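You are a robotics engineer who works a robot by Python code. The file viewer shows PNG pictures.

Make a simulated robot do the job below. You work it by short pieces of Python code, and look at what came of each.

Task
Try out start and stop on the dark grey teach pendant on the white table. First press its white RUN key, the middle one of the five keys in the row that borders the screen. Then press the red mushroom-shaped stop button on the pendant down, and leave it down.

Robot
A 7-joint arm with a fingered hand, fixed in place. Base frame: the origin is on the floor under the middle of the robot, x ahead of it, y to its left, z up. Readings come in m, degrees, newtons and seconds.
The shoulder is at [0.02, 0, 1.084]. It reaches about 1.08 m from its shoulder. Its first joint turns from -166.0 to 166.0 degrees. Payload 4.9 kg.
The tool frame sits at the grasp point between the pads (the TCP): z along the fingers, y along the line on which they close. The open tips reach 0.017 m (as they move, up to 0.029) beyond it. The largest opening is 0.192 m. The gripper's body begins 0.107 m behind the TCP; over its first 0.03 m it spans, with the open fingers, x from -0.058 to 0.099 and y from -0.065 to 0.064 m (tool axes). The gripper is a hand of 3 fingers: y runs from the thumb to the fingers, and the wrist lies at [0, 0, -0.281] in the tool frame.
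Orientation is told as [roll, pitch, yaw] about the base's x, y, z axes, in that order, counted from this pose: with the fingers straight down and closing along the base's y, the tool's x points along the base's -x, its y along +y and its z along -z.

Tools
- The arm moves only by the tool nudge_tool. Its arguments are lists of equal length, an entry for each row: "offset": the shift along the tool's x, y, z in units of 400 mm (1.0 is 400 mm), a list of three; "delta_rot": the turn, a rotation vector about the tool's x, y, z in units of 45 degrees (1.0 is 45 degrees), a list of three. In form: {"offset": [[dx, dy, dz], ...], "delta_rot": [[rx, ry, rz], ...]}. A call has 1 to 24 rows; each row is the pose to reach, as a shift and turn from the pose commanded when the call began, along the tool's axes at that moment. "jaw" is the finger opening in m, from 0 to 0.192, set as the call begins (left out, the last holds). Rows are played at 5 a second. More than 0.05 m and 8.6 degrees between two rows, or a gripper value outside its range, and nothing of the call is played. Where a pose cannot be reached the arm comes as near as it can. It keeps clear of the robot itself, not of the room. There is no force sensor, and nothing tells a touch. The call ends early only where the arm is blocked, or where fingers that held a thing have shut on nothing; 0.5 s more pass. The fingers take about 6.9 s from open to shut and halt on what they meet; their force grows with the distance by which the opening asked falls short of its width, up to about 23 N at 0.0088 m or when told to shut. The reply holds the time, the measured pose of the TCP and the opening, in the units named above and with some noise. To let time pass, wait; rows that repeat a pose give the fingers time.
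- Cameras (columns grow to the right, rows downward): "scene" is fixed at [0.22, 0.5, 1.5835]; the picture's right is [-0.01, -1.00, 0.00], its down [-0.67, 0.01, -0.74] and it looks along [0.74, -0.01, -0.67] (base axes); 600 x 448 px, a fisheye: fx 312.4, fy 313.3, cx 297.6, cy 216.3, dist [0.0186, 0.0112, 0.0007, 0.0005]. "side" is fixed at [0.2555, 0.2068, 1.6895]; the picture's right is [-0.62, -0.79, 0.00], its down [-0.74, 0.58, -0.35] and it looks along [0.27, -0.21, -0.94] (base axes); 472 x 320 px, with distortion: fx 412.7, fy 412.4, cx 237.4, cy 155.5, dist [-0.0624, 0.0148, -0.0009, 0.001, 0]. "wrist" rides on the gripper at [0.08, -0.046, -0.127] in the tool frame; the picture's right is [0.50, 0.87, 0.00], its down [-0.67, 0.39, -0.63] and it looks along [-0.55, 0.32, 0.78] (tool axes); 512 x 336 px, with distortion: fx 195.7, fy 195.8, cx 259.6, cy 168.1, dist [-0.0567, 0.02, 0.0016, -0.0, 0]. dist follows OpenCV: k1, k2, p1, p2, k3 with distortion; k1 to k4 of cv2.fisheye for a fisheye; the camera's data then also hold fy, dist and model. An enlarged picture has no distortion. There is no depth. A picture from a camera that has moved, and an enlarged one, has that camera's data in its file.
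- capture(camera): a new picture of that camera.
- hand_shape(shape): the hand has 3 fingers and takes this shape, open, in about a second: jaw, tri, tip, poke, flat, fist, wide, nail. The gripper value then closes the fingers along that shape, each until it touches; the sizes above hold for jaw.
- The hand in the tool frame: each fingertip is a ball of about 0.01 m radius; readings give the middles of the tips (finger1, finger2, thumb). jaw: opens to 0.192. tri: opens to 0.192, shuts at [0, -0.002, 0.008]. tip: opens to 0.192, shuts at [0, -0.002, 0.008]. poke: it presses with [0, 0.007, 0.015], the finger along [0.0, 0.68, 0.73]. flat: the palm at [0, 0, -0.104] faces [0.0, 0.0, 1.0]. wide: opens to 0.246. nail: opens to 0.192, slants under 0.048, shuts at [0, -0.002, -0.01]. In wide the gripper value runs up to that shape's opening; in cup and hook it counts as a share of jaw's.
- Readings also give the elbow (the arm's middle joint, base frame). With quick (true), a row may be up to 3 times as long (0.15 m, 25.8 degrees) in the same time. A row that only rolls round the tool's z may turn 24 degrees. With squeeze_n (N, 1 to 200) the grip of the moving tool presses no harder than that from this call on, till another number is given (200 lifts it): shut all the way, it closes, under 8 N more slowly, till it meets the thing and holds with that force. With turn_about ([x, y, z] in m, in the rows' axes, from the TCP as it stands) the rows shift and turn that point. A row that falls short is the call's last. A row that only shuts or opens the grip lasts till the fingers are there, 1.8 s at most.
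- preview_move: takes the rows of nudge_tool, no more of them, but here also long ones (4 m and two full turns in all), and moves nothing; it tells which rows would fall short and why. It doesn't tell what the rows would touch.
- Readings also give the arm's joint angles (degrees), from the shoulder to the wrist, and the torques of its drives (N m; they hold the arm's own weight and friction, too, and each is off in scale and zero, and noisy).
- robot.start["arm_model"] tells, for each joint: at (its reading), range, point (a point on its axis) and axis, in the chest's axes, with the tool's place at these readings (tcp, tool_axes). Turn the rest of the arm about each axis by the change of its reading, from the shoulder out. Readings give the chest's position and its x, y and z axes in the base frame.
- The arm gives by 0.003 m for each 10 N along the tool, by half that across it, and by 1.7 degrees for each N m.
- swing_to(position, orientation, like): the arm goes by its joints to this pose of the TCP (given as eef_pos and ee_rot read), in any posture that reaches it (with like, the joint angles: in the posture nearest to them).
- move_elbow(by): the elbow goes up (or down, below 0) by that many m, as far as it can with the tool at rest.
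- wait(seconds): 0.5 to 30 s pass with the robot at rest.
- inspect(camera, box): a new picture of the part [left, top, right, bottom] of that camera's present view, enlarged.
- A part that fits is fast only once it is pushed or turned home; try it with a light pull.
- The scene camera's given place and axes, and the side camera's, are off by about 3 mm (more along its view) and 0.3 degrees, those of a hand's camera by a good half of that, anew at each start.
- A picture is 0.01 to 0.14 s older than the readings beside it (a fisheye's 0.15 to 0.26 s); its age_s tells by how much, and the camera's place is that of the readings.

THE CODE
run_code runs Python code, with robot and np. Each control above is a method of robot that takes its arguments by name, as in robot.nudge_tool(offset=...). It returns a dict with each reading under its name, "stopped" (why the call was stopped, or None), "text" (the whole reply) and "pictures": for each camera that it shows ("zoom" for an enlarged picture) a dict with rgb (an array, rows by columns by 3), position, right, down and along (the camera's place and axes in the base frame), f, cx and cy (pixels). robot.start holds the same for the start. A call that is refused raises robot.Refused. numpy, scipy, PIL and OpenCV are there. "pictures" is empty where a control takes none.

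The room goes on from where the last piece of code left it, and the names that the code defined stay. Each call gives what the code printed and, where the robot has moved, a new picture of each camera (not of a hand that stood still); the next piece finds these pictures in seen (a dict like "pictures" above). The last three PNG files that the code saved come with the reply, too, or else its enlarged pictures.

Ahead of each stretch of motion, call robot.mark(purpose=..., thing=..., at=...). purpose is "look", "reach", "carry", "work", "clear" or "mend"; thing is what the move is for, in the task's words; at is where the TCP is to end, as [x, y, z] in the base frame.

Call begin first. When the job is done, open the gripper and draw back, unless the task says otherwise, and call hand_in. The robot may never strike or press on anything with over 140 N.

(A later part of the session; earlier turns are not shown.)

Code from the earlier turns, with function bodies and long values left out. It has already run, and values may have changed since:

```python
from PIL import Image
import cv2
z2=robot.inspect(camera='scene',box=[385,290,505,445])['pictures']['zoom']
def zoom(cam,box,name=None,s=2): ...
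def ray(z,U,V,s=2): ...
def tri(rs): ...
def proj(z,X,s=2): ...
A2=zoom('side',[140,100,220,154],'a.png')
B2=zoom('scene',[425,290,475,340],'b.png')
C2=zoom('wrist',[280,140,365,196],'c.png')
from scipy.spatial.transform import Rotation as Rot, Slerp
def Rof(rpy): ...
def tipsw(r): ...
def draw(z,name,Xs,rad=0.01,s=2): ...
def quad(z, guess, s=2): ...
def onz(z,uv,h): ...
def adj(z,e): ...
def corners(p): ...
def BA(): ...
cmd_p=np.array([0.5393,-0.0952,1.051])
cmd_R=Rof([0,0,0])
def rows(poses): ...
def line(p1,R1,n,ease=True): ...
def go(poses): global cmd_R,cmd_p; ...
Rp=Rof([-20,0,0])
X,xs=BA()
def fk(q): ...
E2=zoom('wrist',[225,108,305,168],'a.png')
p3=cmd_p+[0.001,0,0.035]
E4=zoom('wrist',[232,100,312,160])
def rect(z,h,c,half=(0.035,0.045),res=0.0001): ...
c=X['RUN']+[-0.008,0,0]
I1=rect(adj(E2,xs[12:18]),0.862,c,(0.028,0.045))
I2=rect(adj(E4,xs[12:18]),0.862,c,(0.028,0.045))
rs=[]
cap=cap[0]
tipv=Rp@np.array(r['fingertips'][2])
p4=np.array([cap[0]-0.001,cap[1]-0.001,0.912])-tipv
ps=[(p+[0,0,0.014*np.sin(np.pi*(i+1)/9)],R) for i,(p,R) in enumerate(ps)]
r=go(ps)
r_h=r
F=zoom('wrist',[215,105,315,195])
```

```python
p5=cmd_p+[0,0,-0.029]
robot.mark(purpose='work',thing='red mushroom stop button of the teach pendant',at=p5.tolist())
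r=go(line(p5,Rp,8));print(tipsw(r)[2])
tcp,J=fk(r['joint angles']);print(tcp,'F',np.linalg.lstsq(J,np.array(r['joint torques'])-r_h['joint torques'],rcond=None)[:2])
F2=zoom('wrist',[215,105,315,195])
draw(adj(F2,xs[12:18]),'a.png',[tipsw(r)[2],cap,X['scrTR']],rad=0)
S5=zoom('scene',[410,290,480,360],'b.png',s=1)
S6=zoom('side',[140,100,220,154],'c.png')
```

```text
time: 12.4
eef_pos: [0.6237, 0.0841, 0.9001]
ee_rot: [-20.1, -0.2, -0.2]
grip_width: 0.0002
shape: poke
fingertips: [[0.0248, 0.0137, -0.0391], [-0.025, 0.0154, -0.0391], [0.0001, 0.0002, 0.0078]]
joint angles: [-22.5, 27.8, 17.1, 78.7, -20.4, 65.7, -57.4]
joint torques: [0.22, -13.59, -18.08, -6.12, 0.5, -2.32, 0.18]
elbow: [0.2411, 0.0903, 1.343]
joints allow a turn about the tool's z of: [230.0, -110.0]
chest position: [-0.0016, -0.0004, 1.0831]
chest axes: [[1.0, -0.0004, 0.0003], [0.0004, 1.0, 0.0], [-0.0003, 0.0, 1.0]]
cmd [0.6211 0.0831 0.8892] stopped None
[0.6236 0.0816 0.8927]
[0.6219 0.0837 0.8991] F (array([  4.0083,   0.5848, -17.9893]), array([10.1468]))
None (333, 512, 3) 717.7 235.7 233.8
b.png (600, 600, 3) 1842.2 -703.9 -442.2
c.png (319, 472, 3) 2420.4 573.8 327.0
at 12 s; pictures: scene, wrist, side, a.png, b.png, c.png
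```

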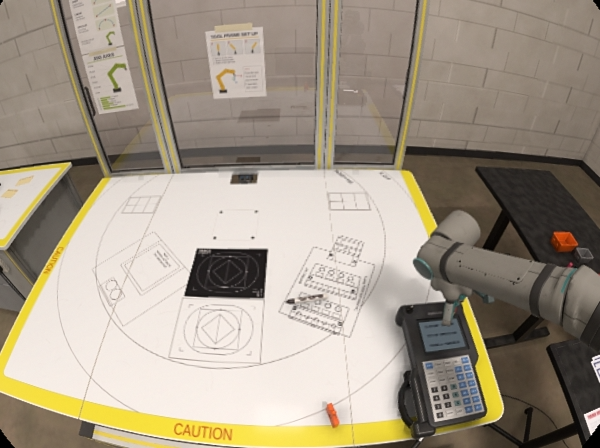

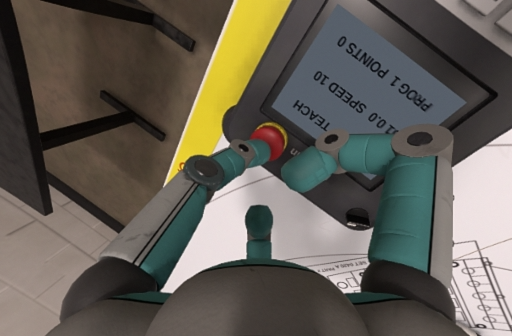

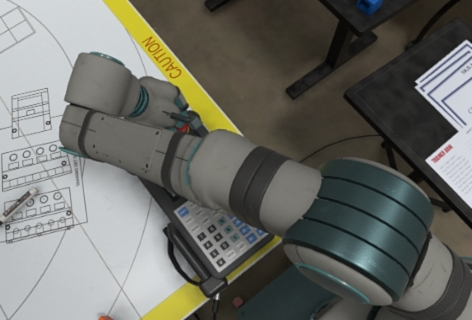

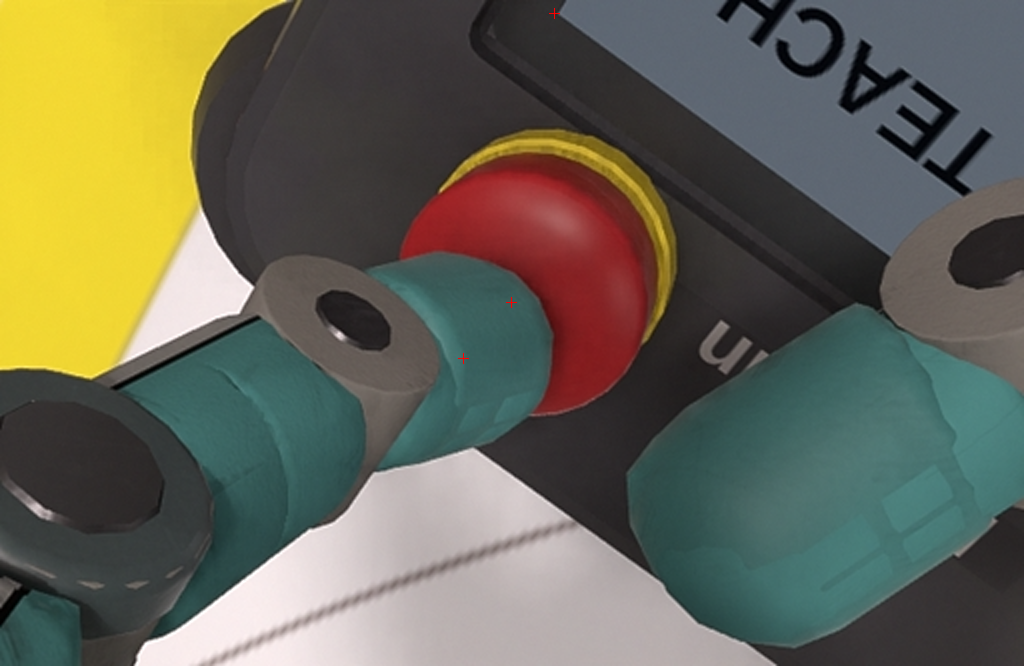

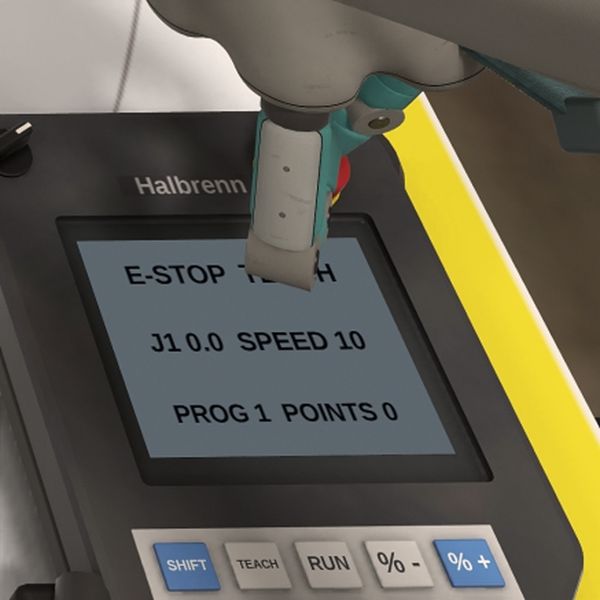

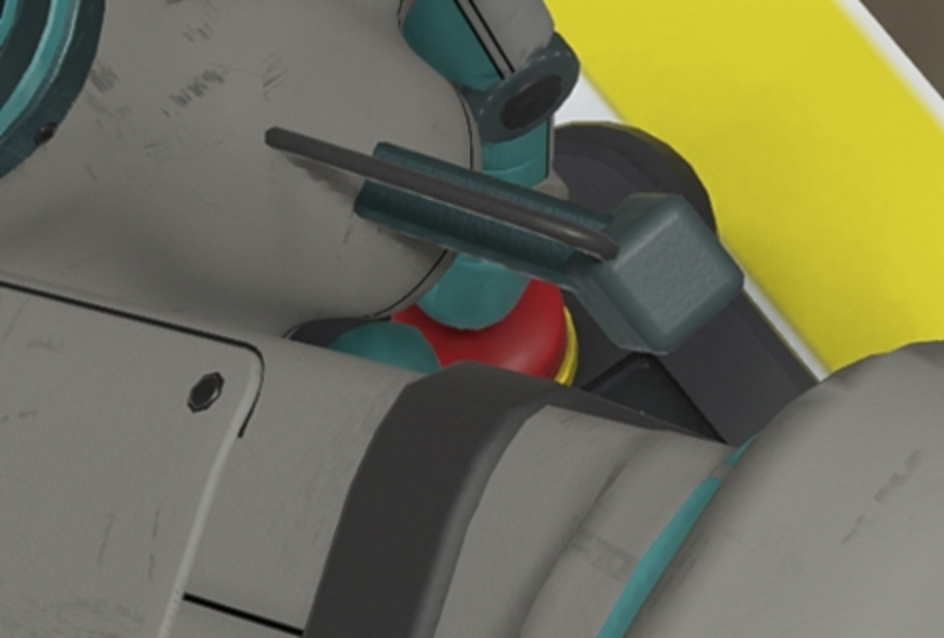

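```python
p6=np.array([0.60,0.0,1.04]);R6=Rof([0,0,0])
robot.mark(purpose='clear',thing='red mushroom stop button of the teach pendant',at=p6.tolist())
n=10;ps=[];rv=Rot.from_matrix(cmd_R.T@R6).as_rotvec();c1=cmd_p+[0,0,0.11]
for t in np.arange(1,n+1)/n:
    s=t*t*(3-2*t)
    ps.append(((1-s)**2*cmd_p+2*s*(1-s)*c1+s*s*p6,cmd_R@Rot.from_rotvec(rv*s*s).as_matrix()))
print(robot.preview_move(**rows(ps))['text'])
r=go(ps)
B5=zoom('scene',[425,290,475,340])
Image.fromarray(np.hstack([B2['rgb'],B5['rgb']])).save('a.png')
def redc(z):
    a=z['rgb'].astype(int);m=((a[...,0]>1.7*a[...,1])&(a[...,0]>60)).astype(np.uint8)
    cs=max(cv2.findContours(m,cv2.RETR_EXTERNAL,cv2.CHAIN_APPROX_NONE)[0],key=cv2.contourArea);M=cv2.moments(cs);return np.array([M['m10'],M['m01']])/M['m00']
print(redc(B5)-redc(B2),'px per mm down',proj(B2,cap-[0,0,.001],1)-proj(B2,cap,1))
```

```text
every row is in reach
fingertips at the last pose, as now bent (base frame): [[0.576, 0.014, 1.08], [0.626, 0.015, 1.08], [0.601, 0.0, 1.033]]
time: 14.7
eef_pos: [0.6002, -0.001, 1.0408]
ee_rot: [0.0, -0.2, 0.0]
grip_width: 0.0002
shape: poke
fingertips: [[0.0248, 0.0137, -0.0391], [-0.025, 0.0154, -0.0391], [-0.0004, 0.0003, 0.0068]]
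joint angles: [-6.8, 14.6, 11.3, 80.7, -0.1, 73.2, -83.2]
joint torques: [0.37, -17.98, -26.71, -11.05, -1.37, 0.19, 0.06]
elbow: [0.1797, 0.0187, 1.4027]
joints allow a turn about the tool's z of: [250.0, -90.0]
chest position: [-0.0013, -0.0004, 1.0831]
chest axes: [[1.0, -0.0004, -0.0001], [0.0004, 1.0, -0.0001], [0.0001, 0.0001, 1.0]]
cmd [0.6  0.   1.04] stopped None
None (600, 600, 3) 2238.2 -939.7 -503.7
[-6.2857  9.0205] px per mm down [-1.0347  1.5114]
at 15 s; pictures: scene, wrist, side, a.png
```

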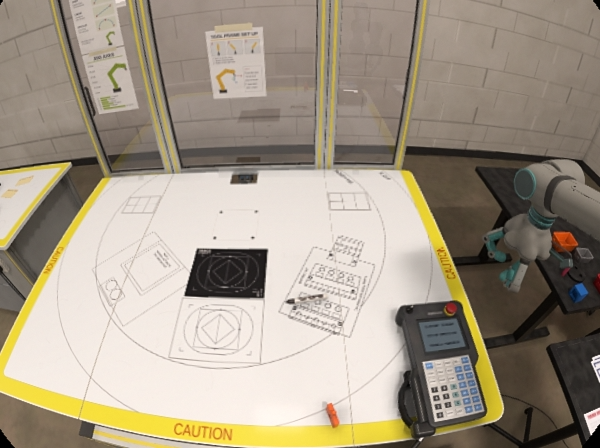

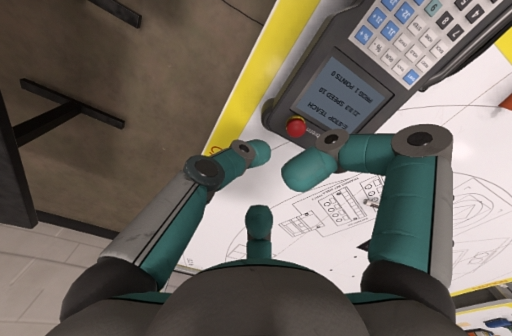

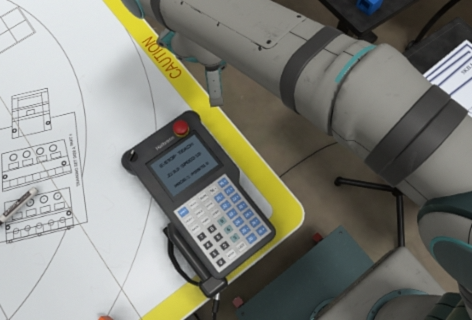

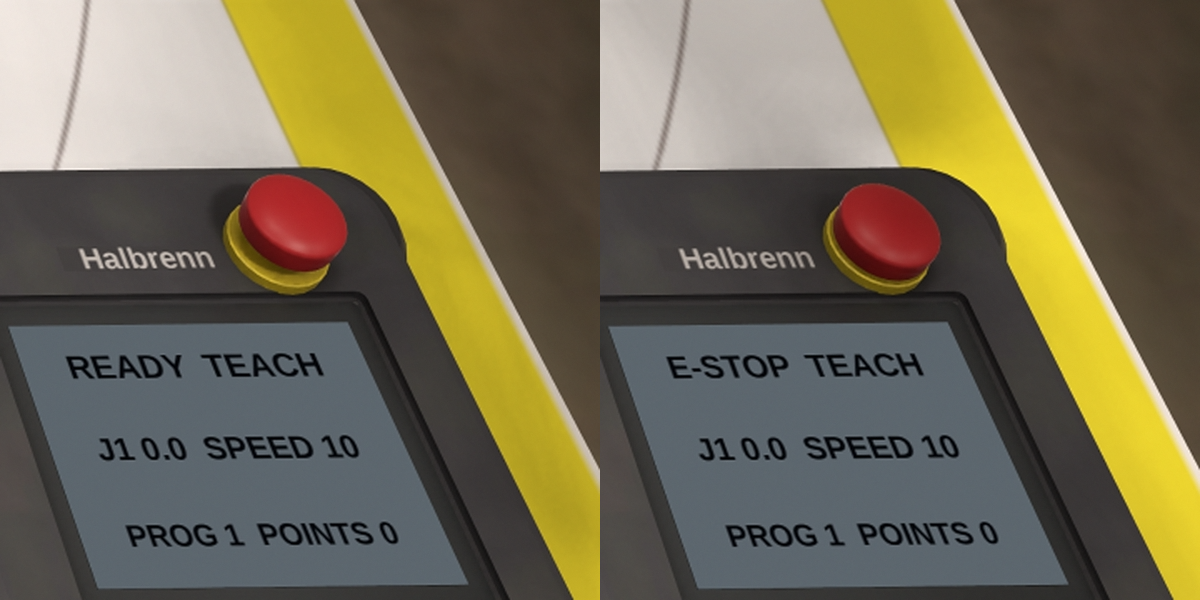

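```python
r=robot.hand_shape(shape='jaw');print(r['text'])
B6=zoom('scene',[425,290,475,340]);print(redc(B6)-redc(B2))
z9=zoom('scene',[385,290,505,445])
Image.fromarray(np.hstack([z2['rgb'],z9['rgb']])).save('a.png')
```

```text
time: 15.6
eef_pos: [0.6002, -0.0007, 1.0406]
ee_rot: [-0.1, -0.1, -0.1]
grip_width: 0.1842
shape: jaw
fingertips: [[0.0899, 0.0524, 0.0074], [-0.0888, 0.0517, 0.0084], [0.0001, -0.1002, 0.0114]]
joint angles: [-6.8, 14.7, 11.3, 80.7, -0.1, 73.2, -83.1]
joint torques: [0.48, -18.71, -27.21, -10.83, -1.34, 0.18, 0.07]
elbow: [0.1819, 0.0177, 1.4064]
chest position: [-0.0013, -0.0004, 1.0831]
chest axes: [[1.0, -0.0004, -0.0001], [0.0004, 1.0, 0.0], [0.0001, 0.0, 1.0]]
None (600, 600, 3) 2238.2 -939.7 -503.7
[-6.5171  8.6611]
None (600, 600, 3) 739.5 -163.8 -181.9
at 16 s; pictures: scene, wrist, side, a.png
```

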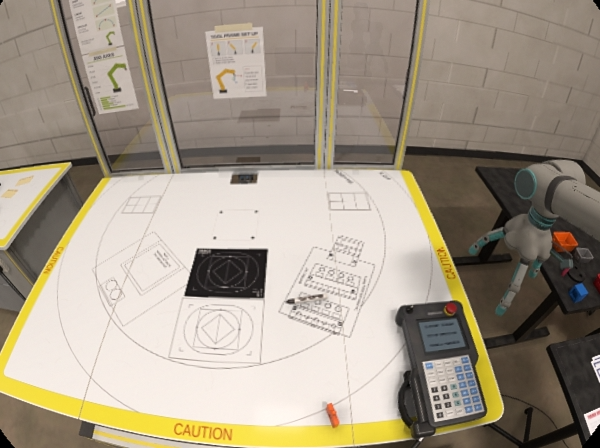

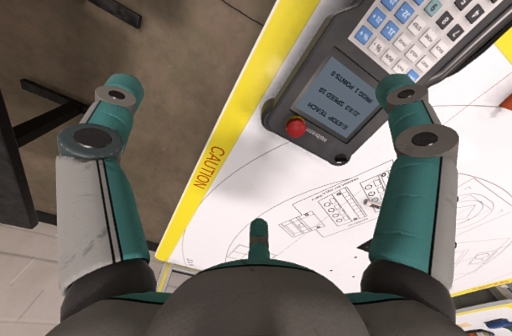

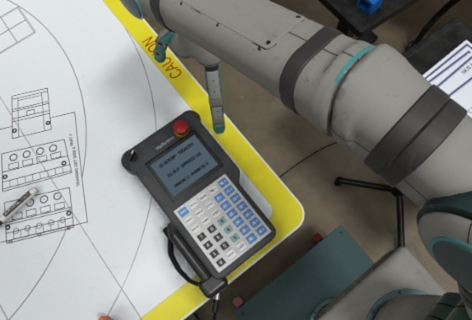

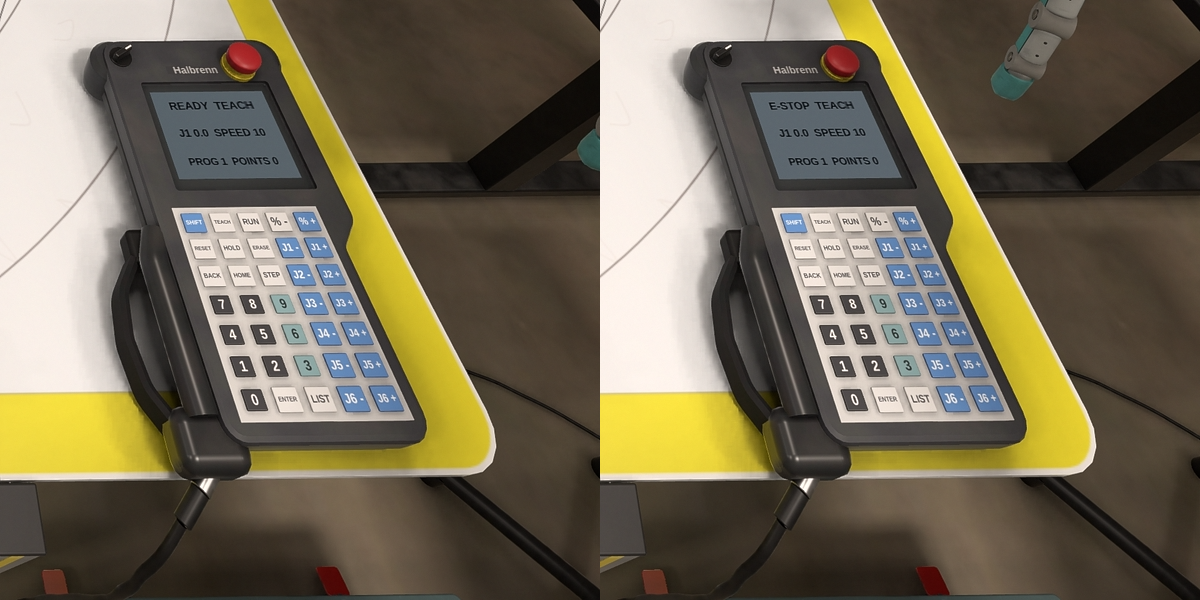

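Request:
hand_in()

```text
Handed in.
```

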